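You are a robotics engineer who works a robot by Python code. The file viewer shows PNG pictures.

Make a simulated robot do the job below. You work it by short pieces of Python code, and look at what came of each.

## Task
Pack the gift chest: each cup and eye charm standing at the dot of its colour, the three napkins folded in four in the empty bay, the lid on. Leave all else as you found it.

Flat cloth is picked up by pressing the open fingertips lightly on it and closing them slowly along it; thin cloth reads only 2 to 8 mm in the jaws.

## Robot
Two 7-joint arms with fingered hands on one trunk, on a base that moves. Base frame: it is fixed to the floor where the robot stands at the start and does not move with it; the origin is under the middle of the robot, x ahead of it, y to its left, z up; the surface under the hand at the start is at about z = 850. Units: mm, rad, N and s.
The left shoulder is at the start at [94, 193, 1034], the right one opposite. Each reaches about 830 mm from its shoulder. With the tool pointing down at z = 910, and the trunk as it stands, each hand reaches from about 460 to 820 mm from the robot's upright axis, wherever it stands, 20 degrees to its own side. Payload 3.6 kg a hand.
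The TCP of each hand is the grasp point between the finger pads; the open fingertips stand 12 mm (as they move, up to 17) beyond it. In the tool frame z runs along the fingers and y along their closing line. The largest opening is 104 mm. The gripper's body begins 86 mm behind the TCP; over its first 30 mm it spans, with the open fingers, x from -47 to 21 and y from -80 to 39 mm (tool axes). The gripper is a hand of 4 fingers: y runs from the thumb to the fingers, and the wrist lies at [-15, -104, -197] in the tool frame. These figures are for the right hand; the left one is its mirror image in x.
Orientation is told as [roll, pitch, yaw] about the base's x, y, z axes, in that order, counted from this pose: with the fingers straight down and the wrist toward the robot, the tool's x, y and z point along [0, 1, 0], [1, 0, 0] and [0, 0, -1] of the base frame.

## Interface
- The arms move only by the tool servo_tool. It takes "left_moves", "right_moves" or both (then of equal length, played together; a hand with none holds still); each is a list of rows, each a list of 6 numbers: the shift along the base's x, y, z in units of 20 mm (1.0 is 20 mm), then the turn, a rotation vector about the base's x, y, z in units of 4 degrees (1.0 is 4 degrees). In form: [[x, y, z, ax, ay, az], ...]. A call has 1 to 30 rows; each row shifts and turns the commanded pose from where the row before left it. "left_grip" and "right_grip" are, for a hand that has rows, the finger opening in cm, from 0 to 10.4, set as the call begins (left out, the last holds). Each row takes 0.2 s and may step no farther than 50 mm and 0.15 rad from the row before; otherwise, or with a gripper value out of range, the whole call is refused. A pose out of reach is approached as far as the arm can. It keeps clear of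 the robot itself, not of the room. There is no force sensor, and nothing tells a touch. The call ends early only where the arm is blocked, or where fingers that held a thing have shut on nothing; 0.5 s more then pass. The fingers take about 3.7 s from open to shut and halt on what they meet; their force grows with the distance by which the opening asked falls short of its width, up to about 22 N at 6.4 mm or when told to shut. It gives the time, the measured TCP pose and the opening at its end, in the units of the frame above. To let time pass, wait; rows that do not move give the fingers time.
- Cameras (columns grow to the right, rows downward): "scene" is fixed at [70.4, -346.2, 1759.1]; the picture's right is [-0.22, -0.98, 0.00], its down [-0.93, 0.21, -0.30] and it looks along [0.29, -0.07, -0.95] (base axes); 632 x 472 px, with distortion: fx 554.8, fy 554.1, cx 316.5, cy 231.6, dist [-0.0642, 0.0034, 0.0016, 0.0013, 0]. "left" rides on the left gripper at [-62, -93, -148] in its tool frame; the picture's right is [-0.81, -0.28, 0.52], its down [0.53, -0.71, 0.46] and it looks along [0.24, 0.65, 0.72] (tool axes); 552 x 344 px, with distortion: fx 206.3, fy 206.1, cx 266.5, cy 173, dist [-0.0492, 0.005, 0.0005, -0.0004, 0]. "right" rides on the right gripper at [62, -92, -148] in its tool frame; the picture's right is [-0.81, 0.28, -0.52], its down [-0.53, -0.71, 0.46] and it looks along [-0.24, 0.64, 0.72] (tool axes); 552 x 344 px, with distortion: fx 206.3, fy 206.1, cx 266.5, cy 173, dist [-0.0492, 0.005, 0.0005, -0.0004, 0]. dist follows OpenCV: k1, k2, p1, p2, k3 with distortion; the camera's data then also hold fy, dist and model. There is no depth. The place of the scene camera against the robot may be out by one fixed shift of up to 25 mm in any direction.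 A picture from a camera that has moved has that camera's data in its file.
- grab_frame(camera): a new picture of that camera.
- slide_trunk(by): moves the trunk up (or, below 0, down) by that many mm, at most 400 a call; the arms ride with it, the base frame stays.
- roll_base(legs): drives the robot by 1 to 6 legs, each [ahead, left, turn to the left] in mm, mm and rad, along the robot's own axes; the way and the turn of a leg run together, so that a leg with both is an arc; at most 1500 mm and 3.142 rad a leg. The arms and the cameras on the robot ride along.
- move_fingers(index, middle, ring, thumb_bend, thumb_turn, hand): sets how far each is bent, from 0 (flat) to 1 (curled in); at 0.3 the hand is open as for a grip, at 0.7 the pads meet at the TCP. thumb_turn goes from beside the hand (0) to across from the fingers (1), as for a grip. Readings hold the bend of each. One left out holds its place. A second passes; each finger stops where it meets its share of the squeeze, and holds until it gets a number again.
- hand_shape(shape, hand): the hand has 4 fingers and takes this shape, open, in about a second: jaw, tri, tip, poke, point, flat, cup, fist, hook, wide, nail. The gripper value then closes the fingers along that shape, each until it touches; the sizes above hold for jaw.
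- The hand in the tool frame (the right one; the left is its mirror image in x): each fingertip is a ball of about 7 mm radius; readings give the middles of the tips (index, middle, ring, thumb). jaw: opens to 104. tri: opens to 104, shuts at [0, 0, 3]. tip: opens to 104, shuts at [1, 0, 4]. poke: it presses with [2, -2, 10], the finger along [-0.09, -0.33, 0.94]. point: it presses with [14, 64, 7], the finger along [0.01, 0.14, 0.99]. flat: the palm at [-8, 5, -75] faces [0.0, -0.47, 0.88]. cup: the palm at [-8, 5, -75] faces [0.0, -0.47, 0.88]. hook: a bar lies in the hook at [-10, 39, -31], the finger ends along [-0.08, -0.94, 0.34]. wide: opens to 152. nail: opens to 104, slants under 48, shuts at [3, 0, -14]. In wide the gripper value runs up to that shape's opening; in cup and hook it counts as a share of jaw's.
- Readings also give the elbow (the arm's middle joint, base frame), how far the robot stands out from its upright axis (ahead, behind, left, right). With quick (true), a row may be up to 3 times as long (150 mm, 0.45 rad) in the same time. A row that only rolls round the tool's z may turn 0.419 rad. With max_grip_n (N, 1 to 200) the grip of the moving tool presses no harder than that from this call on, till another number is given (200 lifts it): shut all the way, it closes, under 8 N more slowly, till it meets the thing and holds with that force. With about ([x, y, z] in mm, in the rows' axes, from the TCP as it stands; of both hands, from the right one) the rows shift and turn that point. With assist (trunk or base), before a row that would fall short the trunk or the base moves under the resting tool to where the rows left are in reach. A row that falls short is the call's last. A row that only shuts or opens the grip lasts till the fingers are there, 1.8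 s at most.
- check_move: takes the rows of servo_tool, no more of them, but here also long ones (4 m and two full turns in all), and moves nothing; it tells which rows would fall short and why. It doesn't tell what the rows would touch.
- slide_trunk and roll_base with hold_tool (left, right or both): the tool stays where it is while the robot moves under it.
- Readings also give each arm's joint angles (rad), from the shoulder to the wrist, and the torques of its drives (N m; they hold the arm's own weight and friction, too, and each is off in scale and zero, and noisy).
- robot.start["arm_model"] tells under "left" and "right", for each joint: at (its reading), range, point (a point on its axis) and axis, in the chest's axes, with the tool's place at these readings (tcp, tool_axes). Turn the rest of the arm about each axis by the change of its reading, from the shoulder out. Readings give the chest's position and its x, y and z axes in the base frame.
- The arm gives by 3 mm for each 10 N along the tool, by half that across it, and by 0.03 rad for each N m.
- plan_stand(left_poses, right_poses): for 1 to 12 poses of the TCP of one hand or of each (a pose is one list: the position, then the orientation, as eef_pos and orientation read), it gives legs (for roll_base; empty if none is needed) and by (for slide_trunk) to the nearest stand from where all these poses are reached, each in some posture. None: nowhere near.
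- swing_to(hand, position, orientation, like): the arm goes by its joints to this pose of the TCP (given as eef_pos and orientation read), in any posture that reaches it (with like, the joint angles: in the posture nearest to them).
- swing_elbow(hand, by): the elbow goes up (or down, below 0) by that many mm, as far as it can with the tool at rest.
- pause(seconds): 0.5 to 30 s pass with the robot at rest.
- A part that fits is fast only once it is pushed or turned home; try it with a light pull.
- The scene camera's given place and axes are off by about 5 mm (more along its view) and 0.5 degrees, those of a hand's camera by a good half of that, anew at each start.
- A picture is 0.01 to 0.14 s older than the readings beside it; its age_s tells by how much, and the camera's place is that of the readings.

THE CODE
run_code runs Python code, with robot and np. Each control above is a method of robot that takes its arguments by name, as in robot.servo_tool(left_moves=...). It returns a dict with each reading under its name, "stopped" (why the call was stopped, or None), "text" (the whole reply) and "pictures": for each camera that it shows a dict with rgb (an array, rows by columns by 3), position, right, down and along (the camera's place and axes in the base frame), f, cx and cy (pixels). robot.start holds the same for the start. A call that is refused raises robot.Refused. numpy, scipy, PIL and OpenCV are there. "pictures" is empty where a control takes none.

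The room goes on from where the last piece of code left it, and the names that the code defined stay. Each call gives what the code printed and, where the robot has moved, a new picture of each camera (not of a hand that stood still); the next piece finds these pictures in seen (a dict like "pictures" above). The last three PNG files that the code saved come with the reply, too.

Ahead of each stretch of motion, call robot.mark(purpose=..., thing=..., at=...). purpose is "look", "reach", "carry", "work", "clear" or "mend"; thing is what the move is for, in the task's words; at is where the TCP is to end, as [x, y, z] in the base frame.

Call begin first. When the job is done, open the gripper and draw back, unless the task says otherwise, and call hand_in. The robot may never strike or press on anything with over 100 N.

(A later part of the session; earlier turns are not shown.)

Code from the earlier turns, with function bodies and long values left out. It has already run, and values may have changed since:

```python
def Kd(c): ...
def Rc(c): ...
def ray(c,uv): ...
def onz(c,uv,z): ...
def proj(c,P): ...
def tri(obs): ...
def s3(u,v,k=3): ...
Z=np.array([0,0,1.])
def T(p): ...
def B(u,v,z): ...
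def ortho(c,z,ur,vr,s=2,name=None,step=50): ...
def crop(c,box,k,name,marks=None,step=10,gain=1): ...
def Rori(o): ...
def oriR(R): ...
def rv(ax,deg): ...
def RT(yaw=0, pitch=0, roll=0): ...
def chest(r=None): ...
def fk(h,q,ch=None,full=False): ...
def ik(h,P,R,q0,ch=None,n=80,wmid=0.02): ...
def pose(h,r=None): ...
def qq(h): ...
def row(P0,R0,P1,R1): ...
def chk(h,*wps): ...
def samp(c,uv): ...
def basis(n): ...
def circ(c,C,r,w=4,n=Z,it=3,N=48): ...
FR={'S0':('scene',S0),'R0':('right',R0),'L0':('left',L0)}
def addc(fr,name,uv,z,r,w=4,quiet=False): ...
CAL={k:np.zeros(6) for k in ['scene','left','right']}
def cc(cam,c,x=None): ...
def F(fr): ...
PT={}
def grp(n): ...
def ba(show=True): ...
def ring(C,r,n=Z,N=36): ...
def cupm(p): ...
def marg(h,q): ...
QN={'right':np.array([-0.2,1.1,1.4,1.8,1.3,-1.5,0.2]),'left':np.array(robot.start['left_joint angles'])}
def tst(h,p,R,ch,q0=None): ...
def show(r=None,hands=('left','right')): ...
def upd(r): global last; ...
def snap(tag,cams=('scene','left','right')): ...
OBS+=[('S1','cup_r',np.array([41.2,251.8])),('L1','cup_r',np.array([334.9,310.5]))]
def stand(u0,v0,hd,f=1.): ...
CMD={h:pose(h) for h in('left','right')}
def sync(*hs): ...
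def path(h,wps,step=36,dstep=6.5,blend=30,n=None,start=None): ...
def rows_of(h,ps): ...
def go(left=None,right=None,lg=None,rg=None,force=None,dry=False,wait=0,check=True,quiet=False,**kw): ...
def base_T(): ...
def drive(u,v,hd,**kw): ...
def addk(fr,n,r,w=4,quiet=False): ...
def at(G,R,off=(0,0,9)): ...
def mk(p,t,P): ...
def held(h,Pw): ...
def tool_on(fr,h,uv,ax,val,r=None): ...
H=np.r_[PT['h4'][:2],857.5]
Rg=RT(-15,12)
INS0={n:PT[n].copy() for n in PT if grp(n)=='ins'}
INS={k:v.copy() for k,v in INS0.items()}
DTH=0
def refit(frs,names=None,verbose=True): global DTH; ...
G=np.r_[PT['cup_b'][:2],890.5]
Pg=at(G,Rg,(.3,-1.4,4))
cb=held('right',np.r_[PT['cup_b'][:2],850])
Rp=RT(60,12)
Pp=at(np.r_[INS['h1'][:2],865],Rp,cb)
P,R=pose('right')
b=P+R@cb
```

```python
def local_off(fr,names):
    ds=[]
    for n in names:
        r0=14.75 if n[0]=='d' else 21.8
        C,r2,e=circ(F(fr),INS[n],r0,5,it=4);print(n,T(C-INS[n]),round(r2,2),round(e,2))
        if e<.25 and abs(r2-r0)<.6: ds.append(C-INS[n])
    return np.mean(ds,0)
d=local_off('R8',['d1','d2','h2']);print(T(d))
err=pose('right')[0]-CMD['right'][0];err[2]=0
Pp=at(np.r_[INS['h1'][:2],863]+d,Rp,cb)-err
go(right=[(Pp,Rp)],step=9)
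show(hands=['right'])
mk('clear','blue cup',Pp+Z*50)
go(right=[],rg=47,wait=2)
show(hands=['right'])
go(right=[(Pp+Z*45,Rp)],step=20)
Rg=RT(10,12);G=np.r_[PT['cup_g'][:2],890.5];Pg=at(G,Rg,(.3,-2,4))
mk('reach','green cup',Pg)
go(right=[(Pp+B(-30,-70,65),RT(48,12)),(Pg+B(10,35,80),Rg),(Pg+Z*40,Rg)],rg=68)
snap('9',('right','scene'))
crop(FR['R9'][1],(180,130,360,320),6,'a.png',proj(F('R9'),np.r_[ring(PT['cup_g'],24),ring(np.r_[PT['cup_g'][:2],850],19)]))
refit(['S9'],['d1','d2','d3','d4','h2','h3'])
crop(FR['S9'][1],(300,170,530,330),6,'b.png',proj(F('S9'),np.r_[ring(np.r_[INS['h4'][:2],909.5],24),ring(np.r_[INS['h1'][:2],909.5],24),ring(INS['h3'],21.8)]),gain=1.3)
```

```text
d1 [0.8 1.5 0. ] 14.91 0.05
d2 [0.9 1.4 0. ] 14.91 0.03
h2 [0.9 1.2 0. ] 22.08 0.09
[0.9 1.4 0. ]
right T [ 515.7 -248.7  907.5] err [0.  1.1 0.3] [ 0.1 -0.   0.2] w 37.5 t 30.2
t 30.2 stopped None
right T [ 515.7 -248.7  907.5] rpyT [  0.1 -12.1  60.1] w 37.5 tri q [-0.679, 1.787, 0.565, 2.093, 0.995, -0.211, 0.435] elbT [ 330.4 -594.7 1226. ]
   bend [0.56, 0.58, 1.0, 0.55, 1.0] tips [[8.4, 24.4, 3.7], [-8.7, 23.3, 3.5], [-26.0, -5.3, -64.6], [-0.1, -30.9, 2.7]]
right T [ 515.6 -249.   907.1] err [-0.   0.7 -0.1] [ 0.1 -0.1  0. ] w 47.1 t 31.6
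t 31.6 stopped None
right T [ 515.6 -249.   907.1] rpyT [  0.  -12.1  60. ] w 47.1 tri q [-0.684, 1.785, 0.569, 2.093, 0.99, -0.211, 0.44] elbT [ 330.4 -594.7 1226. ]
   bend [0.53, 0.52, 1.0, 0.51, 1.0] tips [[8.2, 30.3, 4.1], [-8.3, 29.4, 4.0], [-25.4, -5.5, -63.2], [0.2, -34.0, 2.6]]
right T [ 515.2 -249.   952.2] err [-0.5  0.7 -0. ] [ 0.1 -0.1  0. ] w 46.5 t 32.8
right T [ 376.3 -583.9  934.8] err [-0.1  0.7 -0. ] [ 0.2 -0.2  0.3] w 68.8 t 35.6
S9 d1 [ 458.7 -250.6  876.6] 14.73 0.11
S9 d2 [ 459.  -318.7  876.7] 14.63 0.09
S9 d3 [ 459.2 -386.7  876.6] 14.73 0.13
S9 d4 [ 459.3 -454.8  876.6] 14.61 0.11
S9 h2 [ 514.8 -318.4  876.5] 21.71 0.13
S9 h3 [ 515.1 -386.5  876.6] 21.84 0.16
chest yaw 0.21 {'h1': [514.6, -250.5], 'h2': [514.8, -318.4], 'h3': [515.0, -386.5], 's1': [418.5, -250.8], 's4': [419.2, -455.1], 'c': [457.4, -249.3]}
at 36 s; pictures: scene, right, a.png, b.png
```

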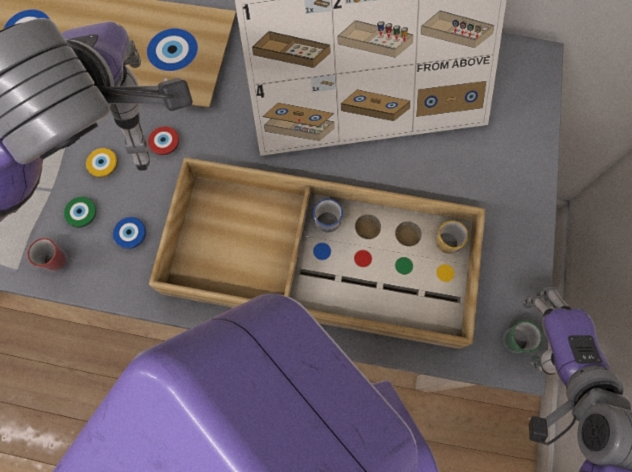

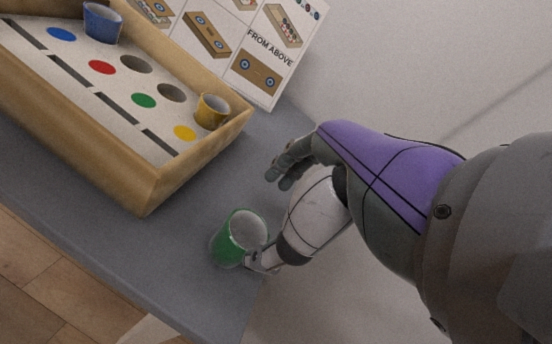

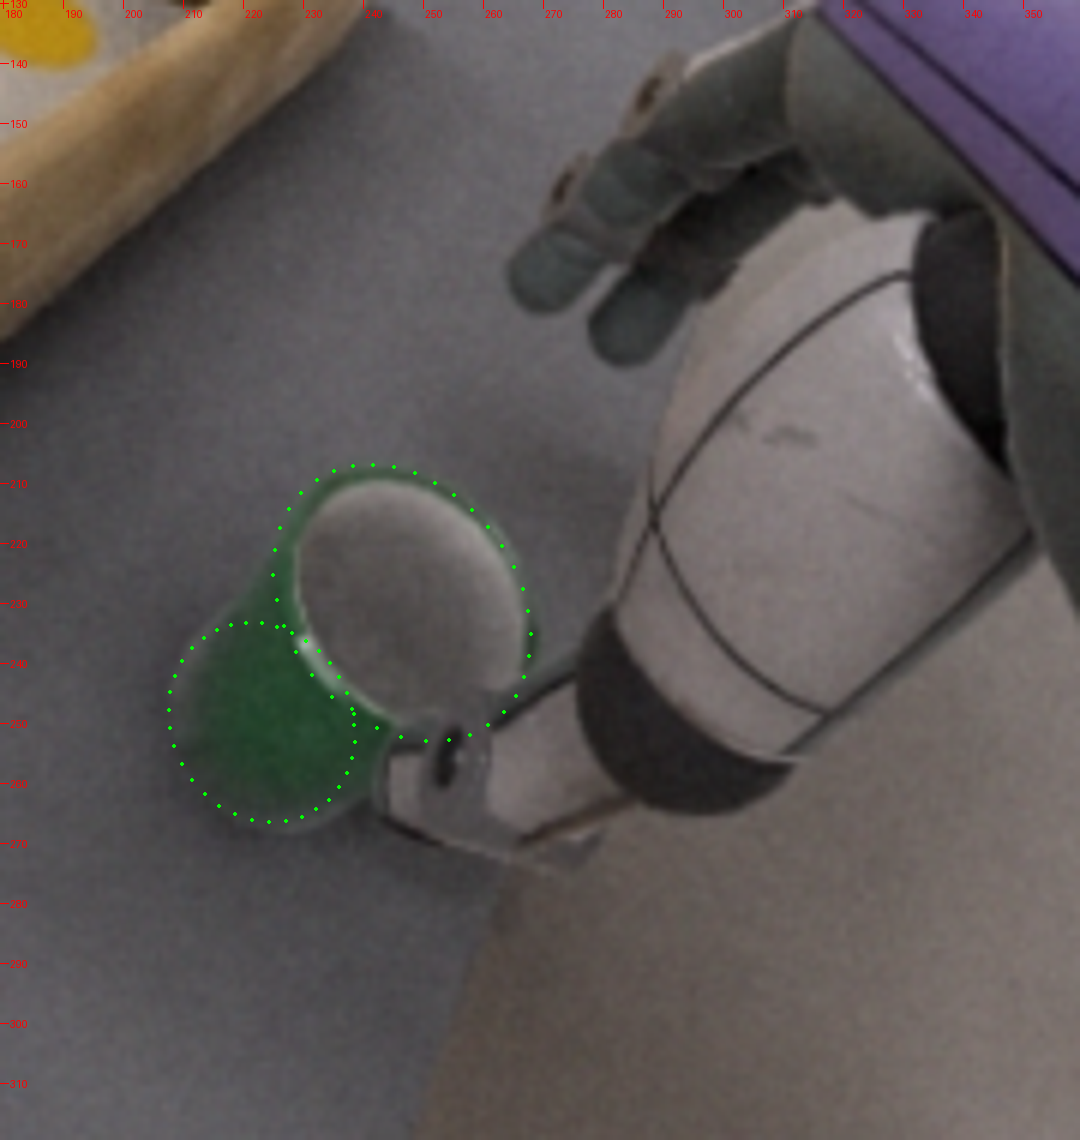

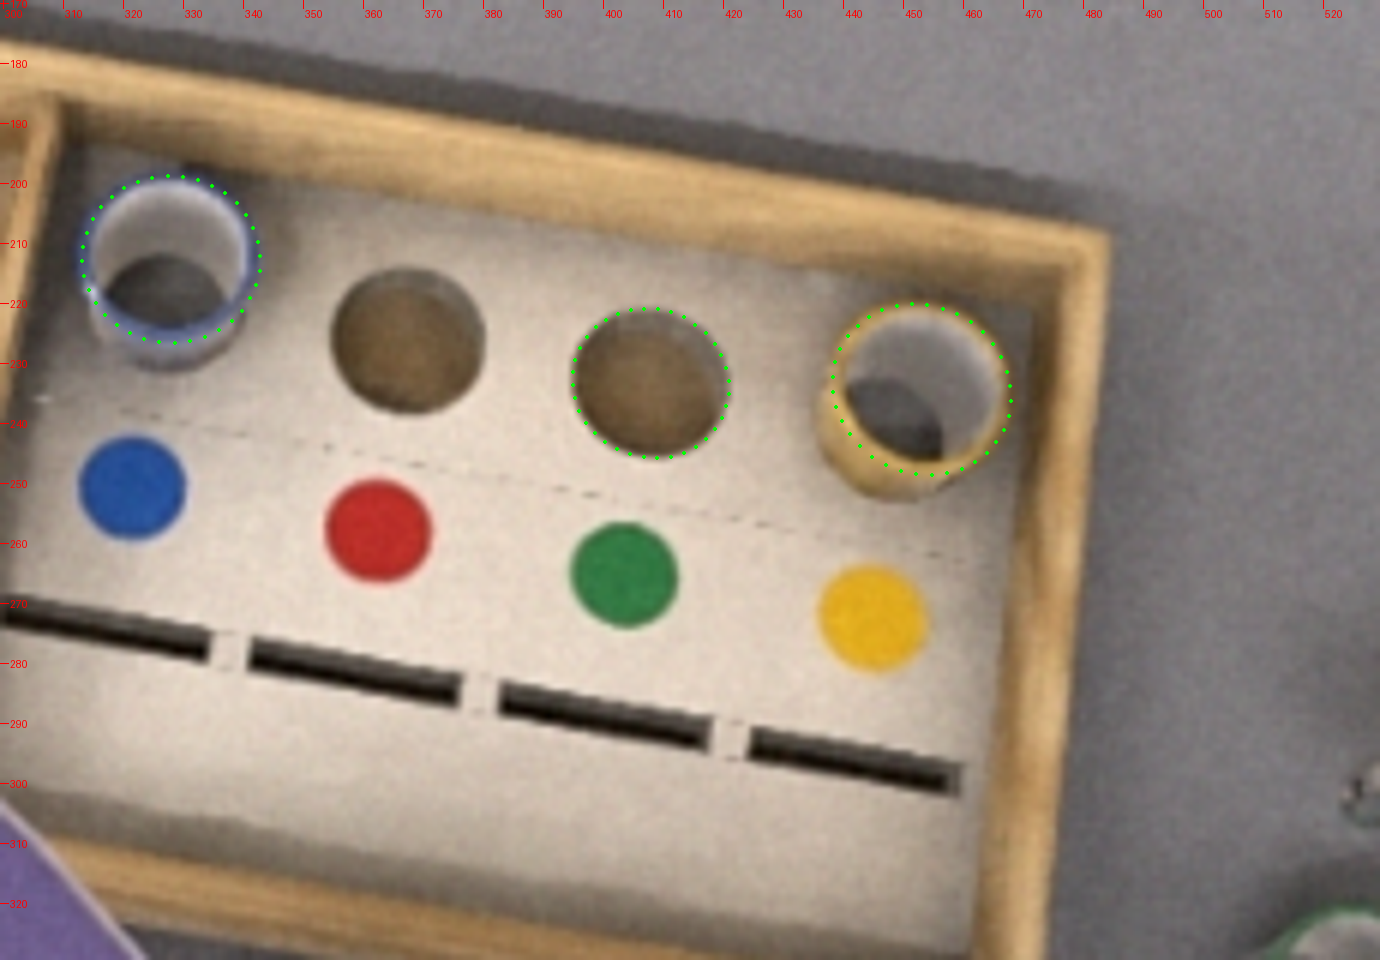

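```python
for n in('d1','d2','d3','d4','h2','h3'): PT[n[0]+str(int(n[1])+4)]=INS[n].copy()
for n in('d5','d6','d7','d8'): addk('S9',n,14.7,quiet=True);addk('R9',n,14.7)
for n in('h6','h7'): addk('S9',n,21.8,quiet=True);addk('R9',n,21.8)
for n in('d5','d6'): addk('R8',n,14.8,quiet=True)
addk('R8','h6',21.9,quiet=True)
ba(False);print({k:np.round(v,2).tolist() for k,v in CAL.items()});print([(n,T(PT[n])) for n in('h6','h7','ch_red','cup_g')])
def reins():
    for k in INS0: INS0[k][2]=PT['d1'][2];INS[k][2]=PT['d1'][2]
reins();refit(['S9'],['d1','d2','d3','d4','h2','h3'],False)
G=np.r_[PT['cup_g'][:2],890.5];Pg=at(G,Rg,(.3,-1.8,4))
go(right=[(Pg,Rg)],step=22)
go(right=[],rg=0,force=10)
cb=held('right',np.r_[PT['cup_g'][:2],850])
Rp=RT(56,12);Pp=at(np.r_[INS['h3'][:2],865],Rp,cb)
mk('carry','green cup',Pp)
go(right=[(Pg+B(0,0,100),Rg),(Pp+Z*82,Rp),(Pp+Z*20,Rp,25)],blend=20)
snap('10',('right','scene'));P,R=pose('right');b=P+R@cb
print(T(b));show(hands=['right'])
d=local_off('R10',['d1','d2','d3','h2']);print(T(d))
crop(FR['R10'][1],(180,130,360,320),6,'a.png',proj(F('R10'),np.r_[ring(b+Z*52.5,24),ring(b,19),ring(INS['h3'],21.8),ring(INS['d3'],14.8)]))
```

```text
R9 d5 [-0.5 -0.6  0. ] 14.64 0.13
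R9 d6 [-0.6 -0.3  0. ] 14.68 0.1
R9 d7 [-0.4 -0.2  0. ] 14.73 0.08
R9 d8 [-0.4  0.2  0. ] 14.67 0.07
R9 h6 [-1.1 -0.8  0. ] 21.79 0.14
R9 h7 [-1.1 -0.7  0. ] 21.7 0.16
{'scene': [-8.37, -7.36, 7.09, 0.34, 0.47, -0.01], 'left': [-1.83, 0.7, -2.23, -0.09, -0.05, -0.05], 'right': [-2.14, -0.06, -1.07, -0.13, 0.33, 0.21]}
[('h6', array([ 514.3, -317.5,  876.8])), ('h7', array([ 514.5, -385.6,  876.8])), ('ch_red', array([617.7,  71.5, 857. ])), ('cup_g', array([ 374.7, -583.4,  903.4]))]
chest yaw 0.19 {'h1': [514.2, -249.5], 'h2': [514.4, -317.5], 'h3': [514.5, -385.5], 's1': [418.1, -249.8], 's4': [418.6, -454.1], 'c': [457.0, -248.3]}
right T [ 376.  -583.   894.9] err [0.4 0.5 0.1] [ 0.1 -0.1 -0.1] w 68.8 t 36.9
right T [ 376.1 -583.   895. ] err [0.4 0.5 0.2] [ 0.1 -0.1 -0.1] w 38.0 t 38.8
right T [ 515.6 -383.   929.8] err [ 0.5  1.  -0.2] [ 0.2 -0.1  0.1] w 37.3 t 42.0
[ 515.  -384.3  884.8]
t 42.0 stopped None
right T [ 515.6 -383.   929.8] rpyT [  0.1 -12.2  56.1] w 37.3 tri q [-0.531, 1.223, 0.749, 2.016, 1.742, -0.679, -0.609] elbT [ 198.7 -650.6 1143. ]
   bend [0.56, 0.57, 1.0, 0.54, 1.0] tips [[8.3, 25.0, 3.5], [-9.0, 23.5, 4.3], [-24.7, -4.7, -66.3], [-0.1, -30.4, 2.8]]
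d1 [0.1 0.6 0. ] 14.75 0.09
d2 [0.2 0.6 0. ] 14.85 0.05
d3 [0.2 0.3 0. ] 14.9 0.04
h2 [-0.1  0.2  0. ] 21.93 0.09
[0.1 0.4 0. ]
at 42 s; pictures: scene, right, a.png
```

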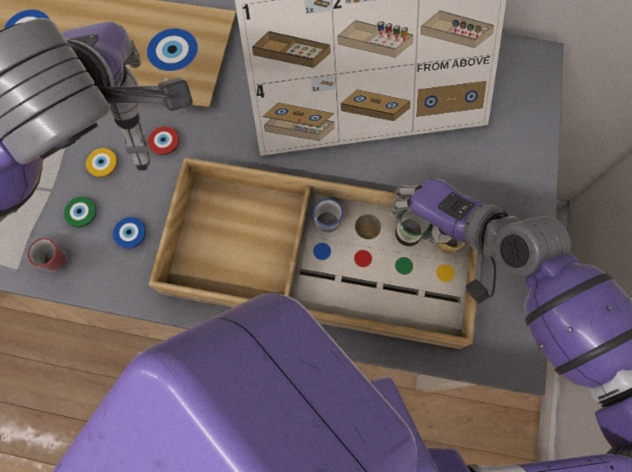

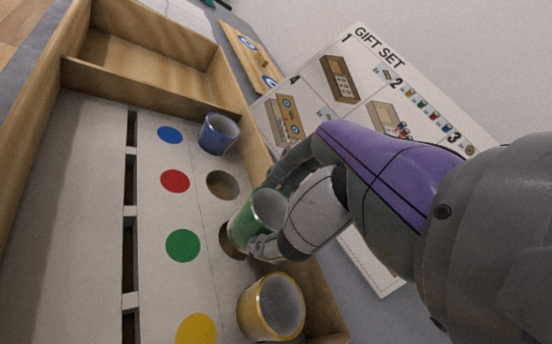

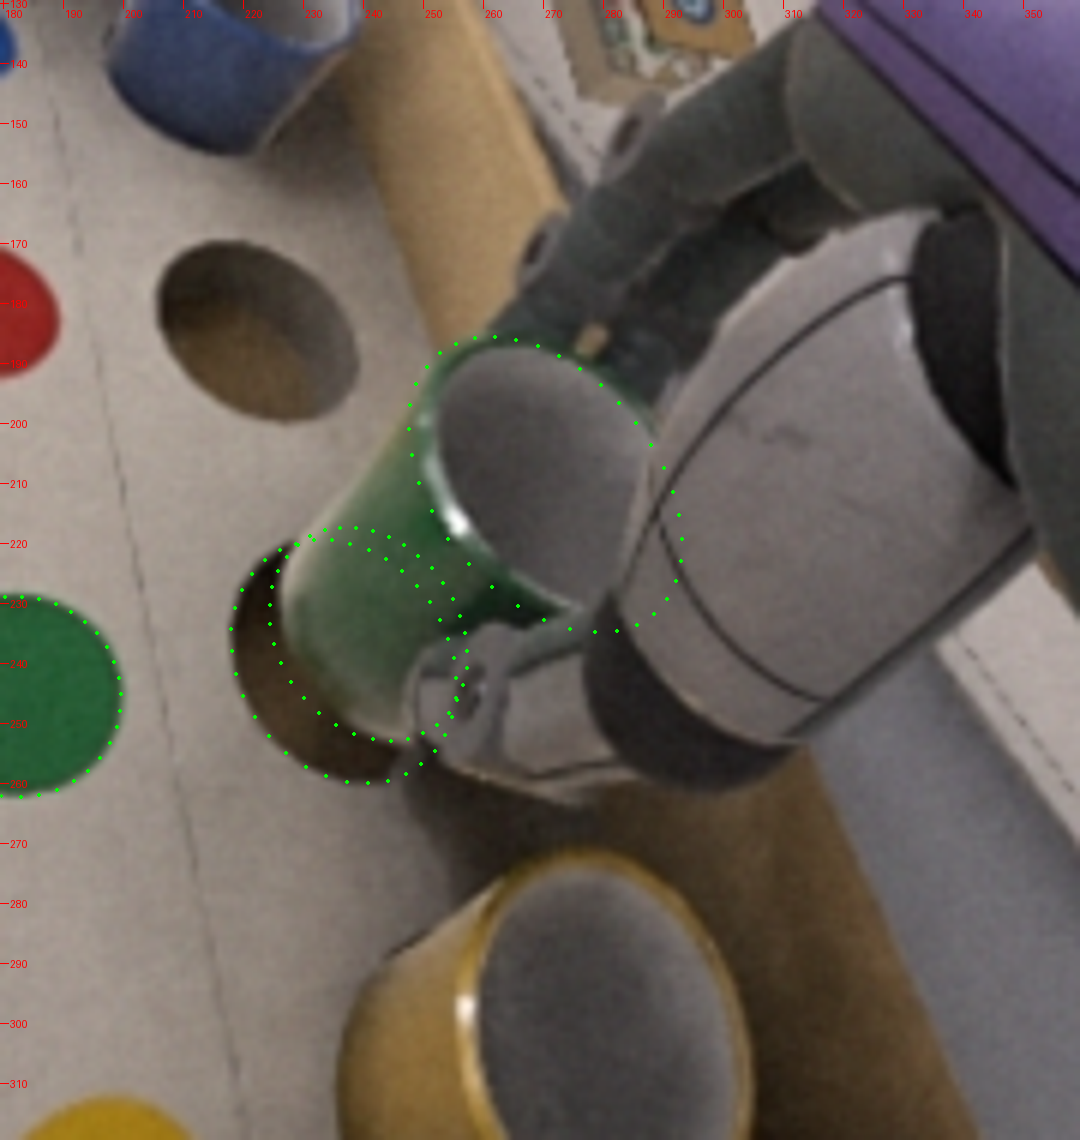

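```python
err=pose('right')[0]-CMD['right'][0];err[2]=0
Pp=at(np.r_[INS['h3'][:2],863]+d,Rp,cb+[-.6,0,0])-err
go(right=[(Pp,Rp)],step=9)
mk('clear','green cup',Pp+Z*50)
go(right=[],rg=47,wait=2)
go(right=[(Pp+Z*50,Rp,20),(B(440,-520,1020),RT(20,5))],blend=15)
Rg=RT(0,12);G=np.r_[PT['cup_r'][:2],890.5];Pg=at(G,Rg,(-.3,-1.8,4))
mk('reach','red cup',Pg)
upd(robot.hand_shape(shape='tri',hand='left'))
go(left=[(Pg+B(20,-40,160),Rg),(Pg+Z*42,Rg)],lg=68,step=42,blend=50)
show()
snap('11')
crop(FR['L11'][1],(190,130,370,320),6,'a.png',proj(F('L11'),np.r_[ring(PT['cup_r'],24),ring(np.r_[PT['cup_r'][:2],850],19)]))
crop(FR['S11'][1],(300,170,530,330),6,'b.png',proj(F('S11'),np.r_[ring(np.r_[INS['h4'][:2],909.5],24),ring(np.r_[INS['h1'][:2],909.5],24),ring(np.r_[INS['h3'][:2],909.5],24),ring(INS['h2'],21.8)]),gain=1.3)
```

```text
right T [ 514.5 -383.1  908.3] err [0.3 1.2 0.3] [ 0.1 -0.   0.1] w 37.3 t 43.1
right T [ 514.5 -383.1  908.3] err [0.3 1.2 0.3] [ 0.1 -0.   0.1] w 47.1 t 44.5
right T [ 440.  -519.7 1019.6] err [-0.   0.3 -0.4] [0.2 0.1 0. ] w 46.2 t 47.0
left T [366.4 195.5 936.7] err [-0.2  0.8 -0.1] [-0.1  0.1  0.2] w 67.9 t 50.8
t 50.8 stopped None
left T [366.4 195.5 936.7] rpyT [ -0.1 -12.    0.2] w 67.9 tri q [1.436, 1.288, -1.306, 2.152, 0.754, -0.7, 0.744] elbT [ -44.3  308.8 1157. ]
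   bend [0.44, 0.44, 0.95, 0.44, 0.99] tips [[-8.2, 40.9, 3.4], [8.8, 41.6, 4.4], [24.9, -6.1, -55.1], [-0.1, -41.7, 3.1]]
right T [ 440.1 -519.2 1020. ] rpyT [ 0.2 -4.9 20.1] w 46.2 tri q [-0.733, 0.787, 1.415, 2.299, 1.443, -1.14, 0.009] elbT [  63.3 -644.9 1126. ]
   bend [0.51, 0.52, 0.95, 0.53, 1.0] tips [[9.6, 30.3, 4.1], [-8.5, 30.1, 4.2], [-25.1, -6.7, -54.9], [-0.6, -32.4, 3.2]]
at 51 s; pictures: scene, right, left, a.png, b.png
```

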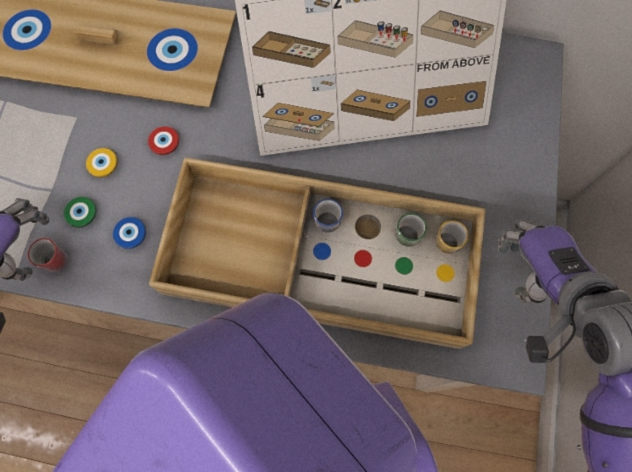

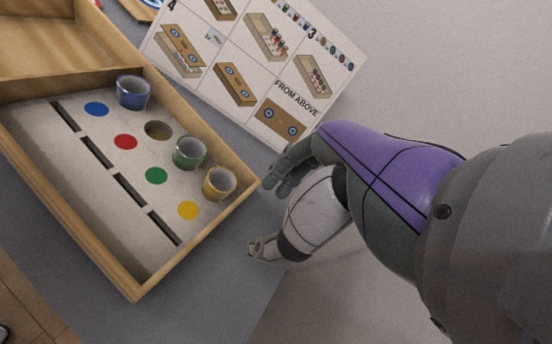

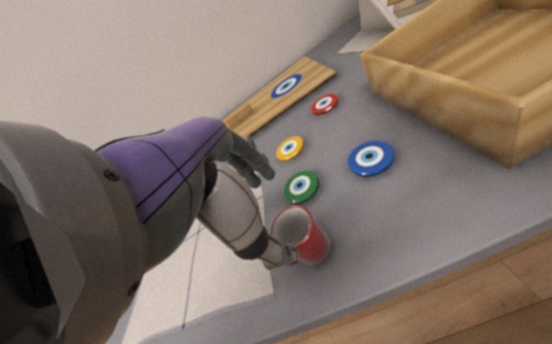

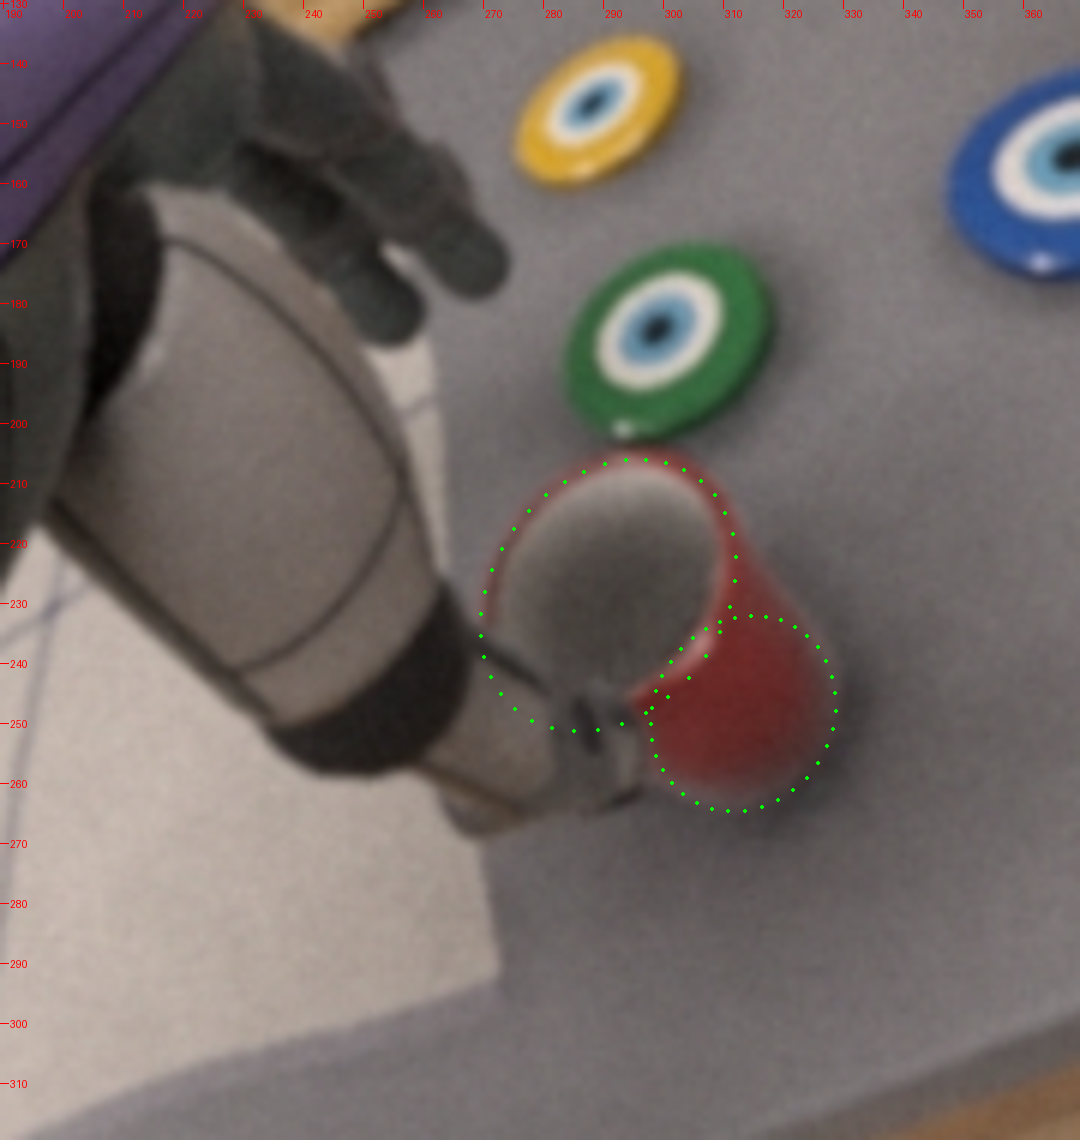

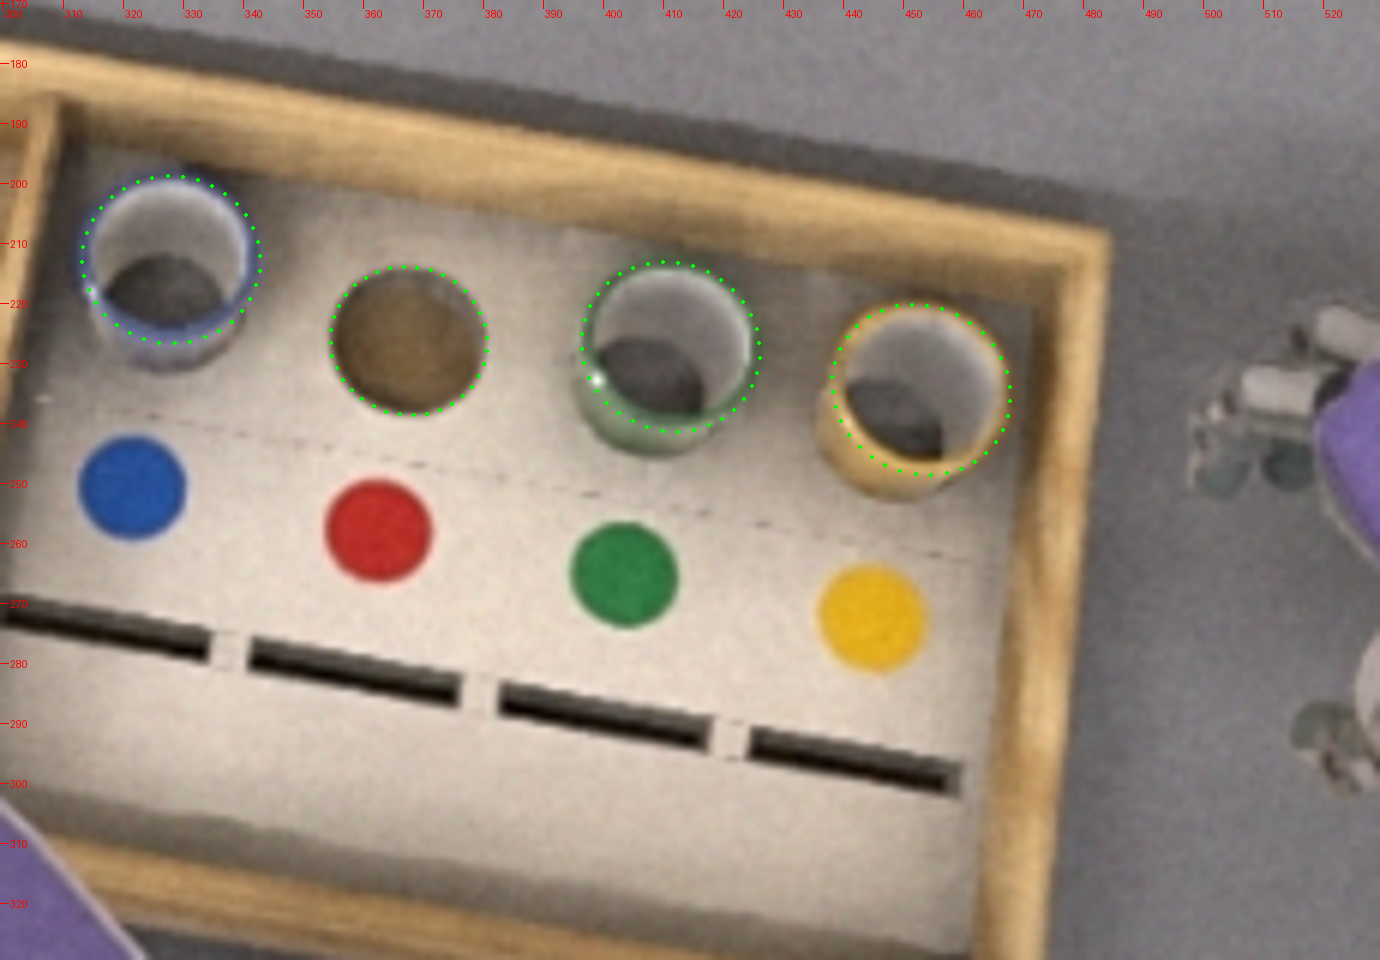

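```python
for k in['red','yel','grn','blu']: addk('L11','ch_'+k,16.6,5)
addk('L11','lid1',32,7)
for n in('d5','d6','d7','d8'): addk('R11',n,14.7,quiet=True);addk('R10',n,14.8,quiet=True)
C,r_,e=circ(F('L11'),PT['cup_r'],21.7,3);print(T(C),r_,e);OBS.append(('L11','cup_r',proj(F('L11'),C)))
ba(False);print({k:np.round(v,2).tolist() for k,v in CAL.items()});print([(n,T(PT[n])) for n in('h6','ch_red','ch_yel','ch_grn','ch_blu','cup_r')])
reins();refit(['S11'],['d1','d2','d3','d4','h2'],False)
G=np.r_[PT['cup_r'][:2],890.5];Pg=at(G,Rg,(-.3,-1.8,4))
go(left=[(Pg,Rg)],step=22)
go(left=[],lg=0,force=10)
cb=held('left',np.r_[PT['cup_r'][:2],850])
Rp=RT(-57,12);Pp=at(np.r_[INS['h2'][:2],865],Rp,cb)
mk('carry','red cup',Pp)
go(left=[(Pg+B(10,-20,105),Rg),(Pp+Z*85,Rp),(Pp+Z*20,Rp,25)],blend=25,step=40)
snap('12',('left','scene'));P,R=pose('left');b=P+R@cb
print(T(b));show(hands=['left'])
d=local_off('L12',['d2','d3','d4']);print(T(d))
crop(FR['L12'][1],(190,130,370,320),6,'a.png',proj(F('L12'),np.r_[ring(b+Z*52.5,24),ring(b,19),ring(INS['h2'],21.8),ring(INS['d2'],14.8)]))
```

```text
L11 ch_red [ 1.7 -0.6  0. ] 17.3 0.3
L11 ch_yel [ 1.5 -0.6  0. ] 16.6 0.13
L11 ch_grn [ 1.5 -0.6  0. ] 16.75 0.09
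L11 ch_blu [ 1.6 -0.9  0. ] 16.69 0.07
L11 lid1 [ 1.5 -0.8  0. ] 32.79 0.3
[366.6 193.7 903.4] 21.667071464772903 0.2724218525354267
{'scene': [-8.87, -6.52, 7.36, 0.4, 0.51, -0.02], 'left': [-1.72, 1.32, -2.67, -0.03, -0.05, -0.1], 'right': [-2.01, -0.18, -1.41, -0.11, 0.34, 0.21]}
[('h6', array([ 514.1, -317.5,  877.4])), ('ch_red', array([617.4,  71. , 857.9])), ('ch_yel', array([555. , 169.5, 857.9])), ('ch_grn', array([457.3, 178.6, 857.9])), ('ch_blu', array([436.5,  81.6, 857.9])), ('cup_r', array([365.6, 193.6, 903.8]))]
chest yaw 0.17 {'h1': [514.0, -249.5], 'h2': [514.2, -317.5], 'h3': [514.3, -385.5], 's1': [417.9, -249.8], 's4': [418.5, -454.1], 'c': [456.8, -248.3]}
left T [366.7 194.5 894.6] err [ 0.2  0.6 -0.2] [-0.1  0.1  0.2] w 67.9 t 52.1
left T [366.6 194.5 894.5] err [ 0.1  0.6 -0.3] [-0.1  0.1  0.2] w 38.4 t 54.0
left T [ 515.  -318.   929.2] err [-0.5 -0.1 -0.3] [-0.2  0.1 -0.2] w 38.4 t 58.4
[ 513.8 -317.8  884.7]
t 58.4 stopped None
left T [ 515.  -318.   929.2] rpyT [ -0.1 -12.2 -57.2] w 38.4 tri q [1.681, -0.169, -1.562, 1.257, 1.234, -0.675, 0.037] elbT [ 276.    42.1 1119. ]
   bend [0.55, 0.56, 1.0, 0.55, 1.0] tips [[-8.8, 24.6, 4.1], [9.2, 26.3, 4.4], [25.7, -5.0, -65.2], [0.0, -29.4, 2.3]]
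d2 [-1.2  0.1  0. ] 14.58 0.04
d3 [-1.2  0.3  0. ] 14.51 0.06
d4 [-1.2  0.7  0. ] 14.23 0.09
[-1.2  0.4  0. ]
at 58 s; pictures: scene, left, a.png
```

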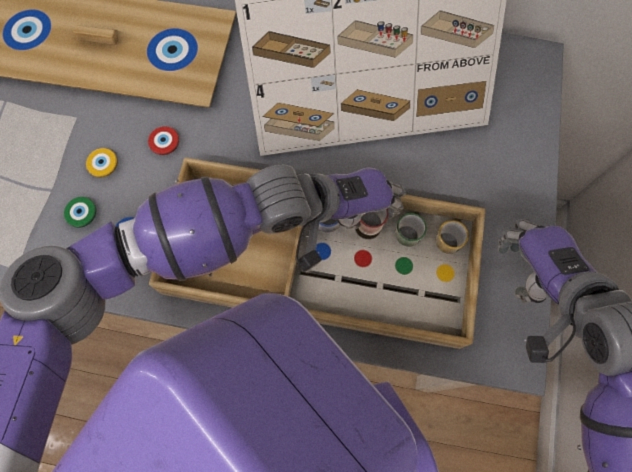

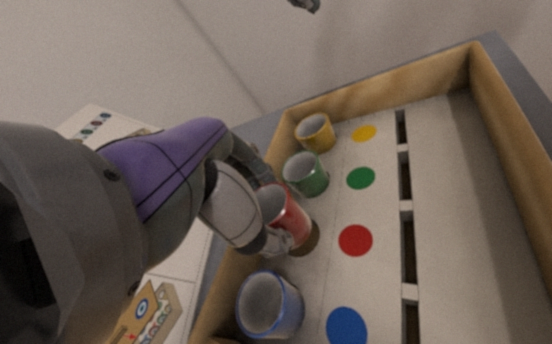

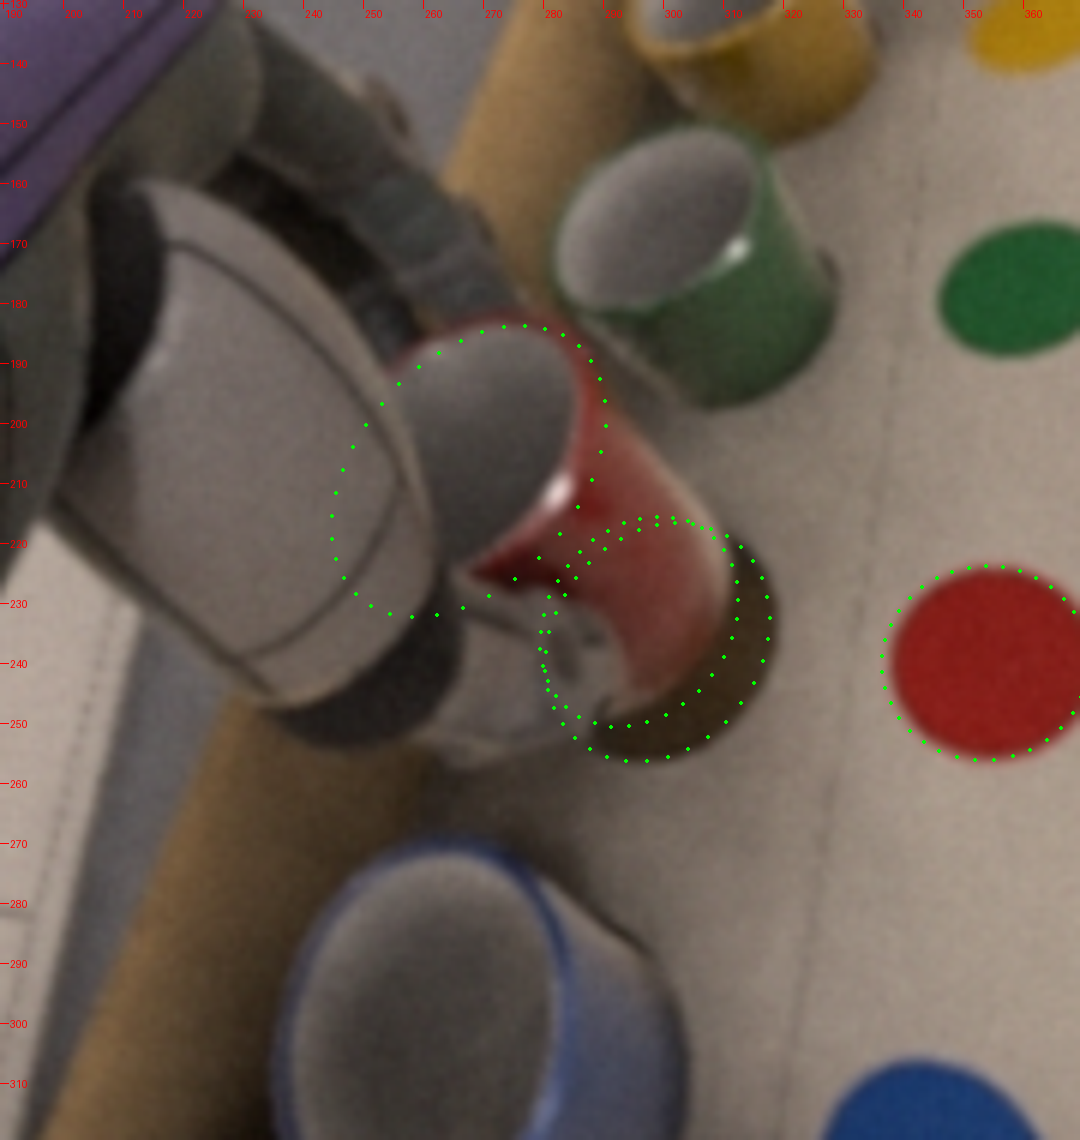

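```python
err=pose('left')[0]-CMD['left'][0];err[2]=0
Pp=at(np.r_[INS['h2'][:2],863]+B(-1.0,0.1,0),Rp,cb+[.7,1.6,0])-err
go(left=[(Pp,Rp)],step=9)
show(hands=['left'])
mk('clear','red cup',Pp+Z*50)
go(left=[],lg=47,wait=2)
go(left=[(Pp+Z*50,Rp,20),(B(480,-130,1010),RT(-35,5))],blend=15)
snap('13')
refit(['S13'],['d1','d2','d3','d4'],False)
crop(FR['S13'][1],(300,170,530,330),6,'b.png',proj(F('S13'),np.concatenate([ring(np.r_[INS['h%d'%i][:2],910],24) for i in(1,2,3,4)])),gain=1.3)
```

```text
left T [ 513.7 -316.9  907.5] err [ 0.2 -0.1  0.3] [-0.2  0.1 -0.1] w 38.4 t 59.6
t 59.6 stopped None
left T [ 513.7 -316.9  907.5] rpyT [ -0.1 -12.2 -57.1] w 38.4 tri q [1.641, -0.169, -1.58, 1.234, 1.216, -0.646, 0.016] elbT [ 271.4   40.1 1107. ]
   bend [0.55, 0.56, 1.0, 0.55, 1.0] tips [[-8.8, 24.6, 4.1], [9.2, 26.3, 4.4], [25.7, -5.0, -65.2], [0.0, -29.4, 2.3]]
left T [ 513.6 -316.8  907.8] err [0.1 0.  0.6] [-0.2  0.1 -0.1] w 46.0 t 61.1
left T [ 479.4 -129.8 1010.4] err [-0.6  0.2  0.4] [-0.1  0.   0.1] w 45.1 t 63.5
chest yaw 0.17 {'h1': [514.1, -249.5], 'h2': [514.3, -317.5], 'h3': [514.3, -385.5], 's1': [418.0, -249.9], 's4': [418.5, -454.1], 'c': [456.9, -248.4]}
at 64 s; pictures: scene, left, b.png
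```

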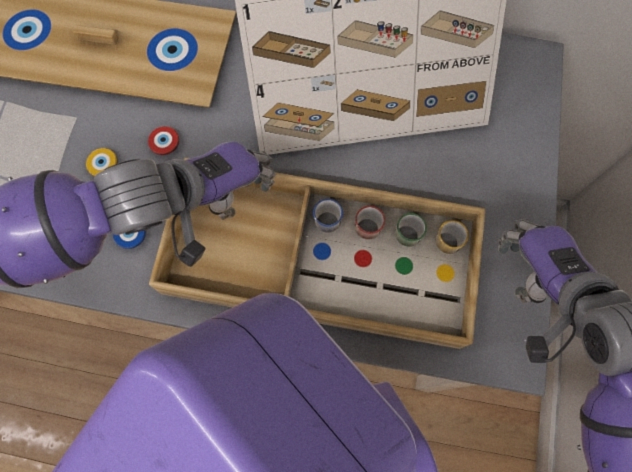

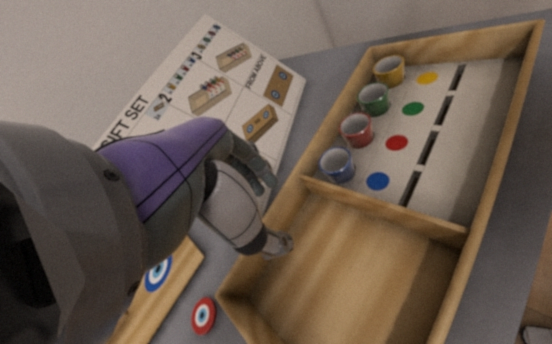

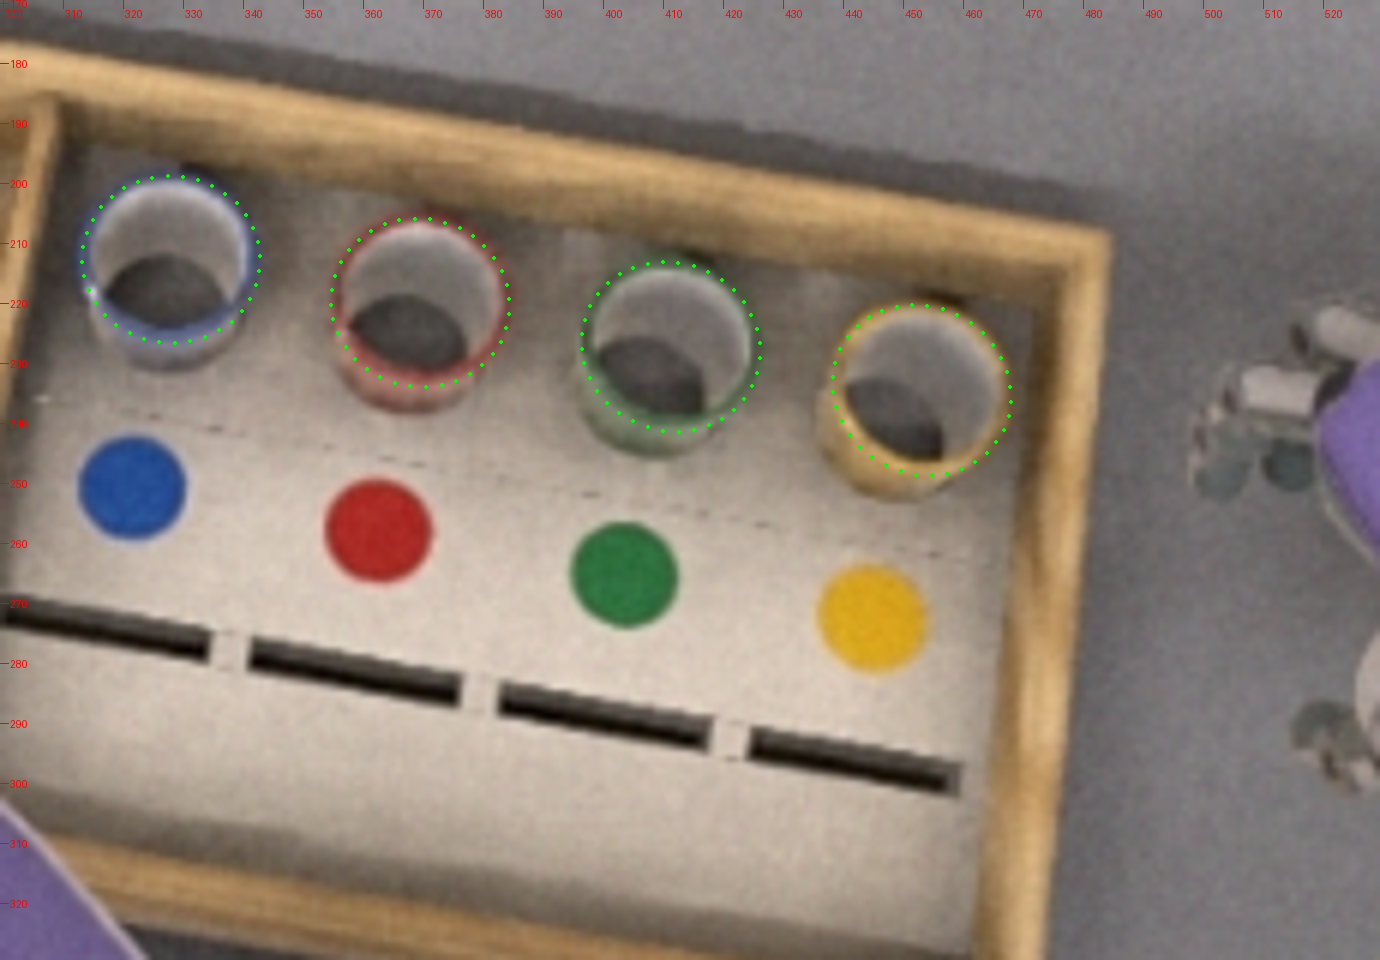

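```python
import time
QN['left']=np.array([1.5,0.8,-1.4,1.7,1.0,-0.9,0.5]);QN['right']=np.array([-0.6,1.0,1.1,2.1,1.3,-0.9,0.3])
t0=time.time()
for st in [(-70,-150,10,1),(-90,-120,10,.7),(-60,-100,0,.8),(-100,-180,15,.7),(-80,-150,0,.7)]:
    ch=stand(*st);print(st)
    for nm,h,p,R in [('s1','right',B(418,-250,905),RT(0,0)),('s4','right',B(418,-454,905),RT(0,0)),('s1hi','right',B(418,-250,990),RT(0,0)),('chR','left',B(617,71,861),RT(-10,0)),('chY','left',B(555,170,861),RT(-10,0)),('chB','left',B(436,82,861),RT(-10,0))]:
        print('   ',nm,tst(h,p,R,ch))
print(time.time()-t0)
```

```text
(-70, -150, 10, 1)
    s1 ok 0.24/j2 q4=2.24 ez1268
    s4 ok 0.38/j4 q4=2.14 ez1162
    s1hi ok 0.20/j4 q4=2.31 ez1319
    chR ok 0.63/j2 q4=0.72 ez1097
    chY ok 1.00/j2 q4=1.10 ez1086
    chB ok 0.69/j4 q4=1.83 ez1075
(-90, -120, 10, 0.7)
    s1 ok 0.24/j4 q4=2.27 ez1243
    s4 ok 0.42/j4 q4=2.09 ez1098
    s1hi ok 0.23/j4 q4=2.29 ez1277
    chR ok 0.59/j2 q4=0.76 ez1067
    chY ok 0.97/j2 q4=1.18 ez1052
    chB ok 0.64/j4 q4=1.88 ez1040
(-60, -100, 0, 0.8)
    s1 ok 0.22/j2 q4=2.24 ez1251
    s4 ok 0.46/j4 q4=2.05 ez1215
    s1hi ok 0.24/j4 q4=2.27 ez1299
    chR ok 0.97/j2 q4=1.25 ez1061
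    chY ok 0.98/j4 q4=1.53 ez1071
    chB ok 0.41/j4 q4=2.11 ez1065
(-100, -180, 15, 0.7)
    s1 ok 0.26/j4 q4=2.26 ez1245
    s4 ok 0.31/j4 q4=2.20 ez1096
    s1hi ok 0.24/j4 q4=2.27 ez1286
    chR X 11
    chY ok 0.80/j4 q4=0.83 ez1063
    chB ok 0.80/j4 q4=1.71 ez1043
(-80, -150, 0, 0.7)
    s1 ok 0.15/j2 q4=2.16 ez1198
    s4 ok 0.42/j4 q4=2.10 ez1226
    s1hi ok 0.19/j2 q4=2.17 ez1234
    chR ok 1.00/j2 q4=1.14 ez1056
    chY ok 1.06/j6 q4=1.39 ez1064
    chB ok 0.48/j4 q4=2.04 ez1070
0.34386467933654785
at 64 s; pictures: none, as the robot has not moved
```

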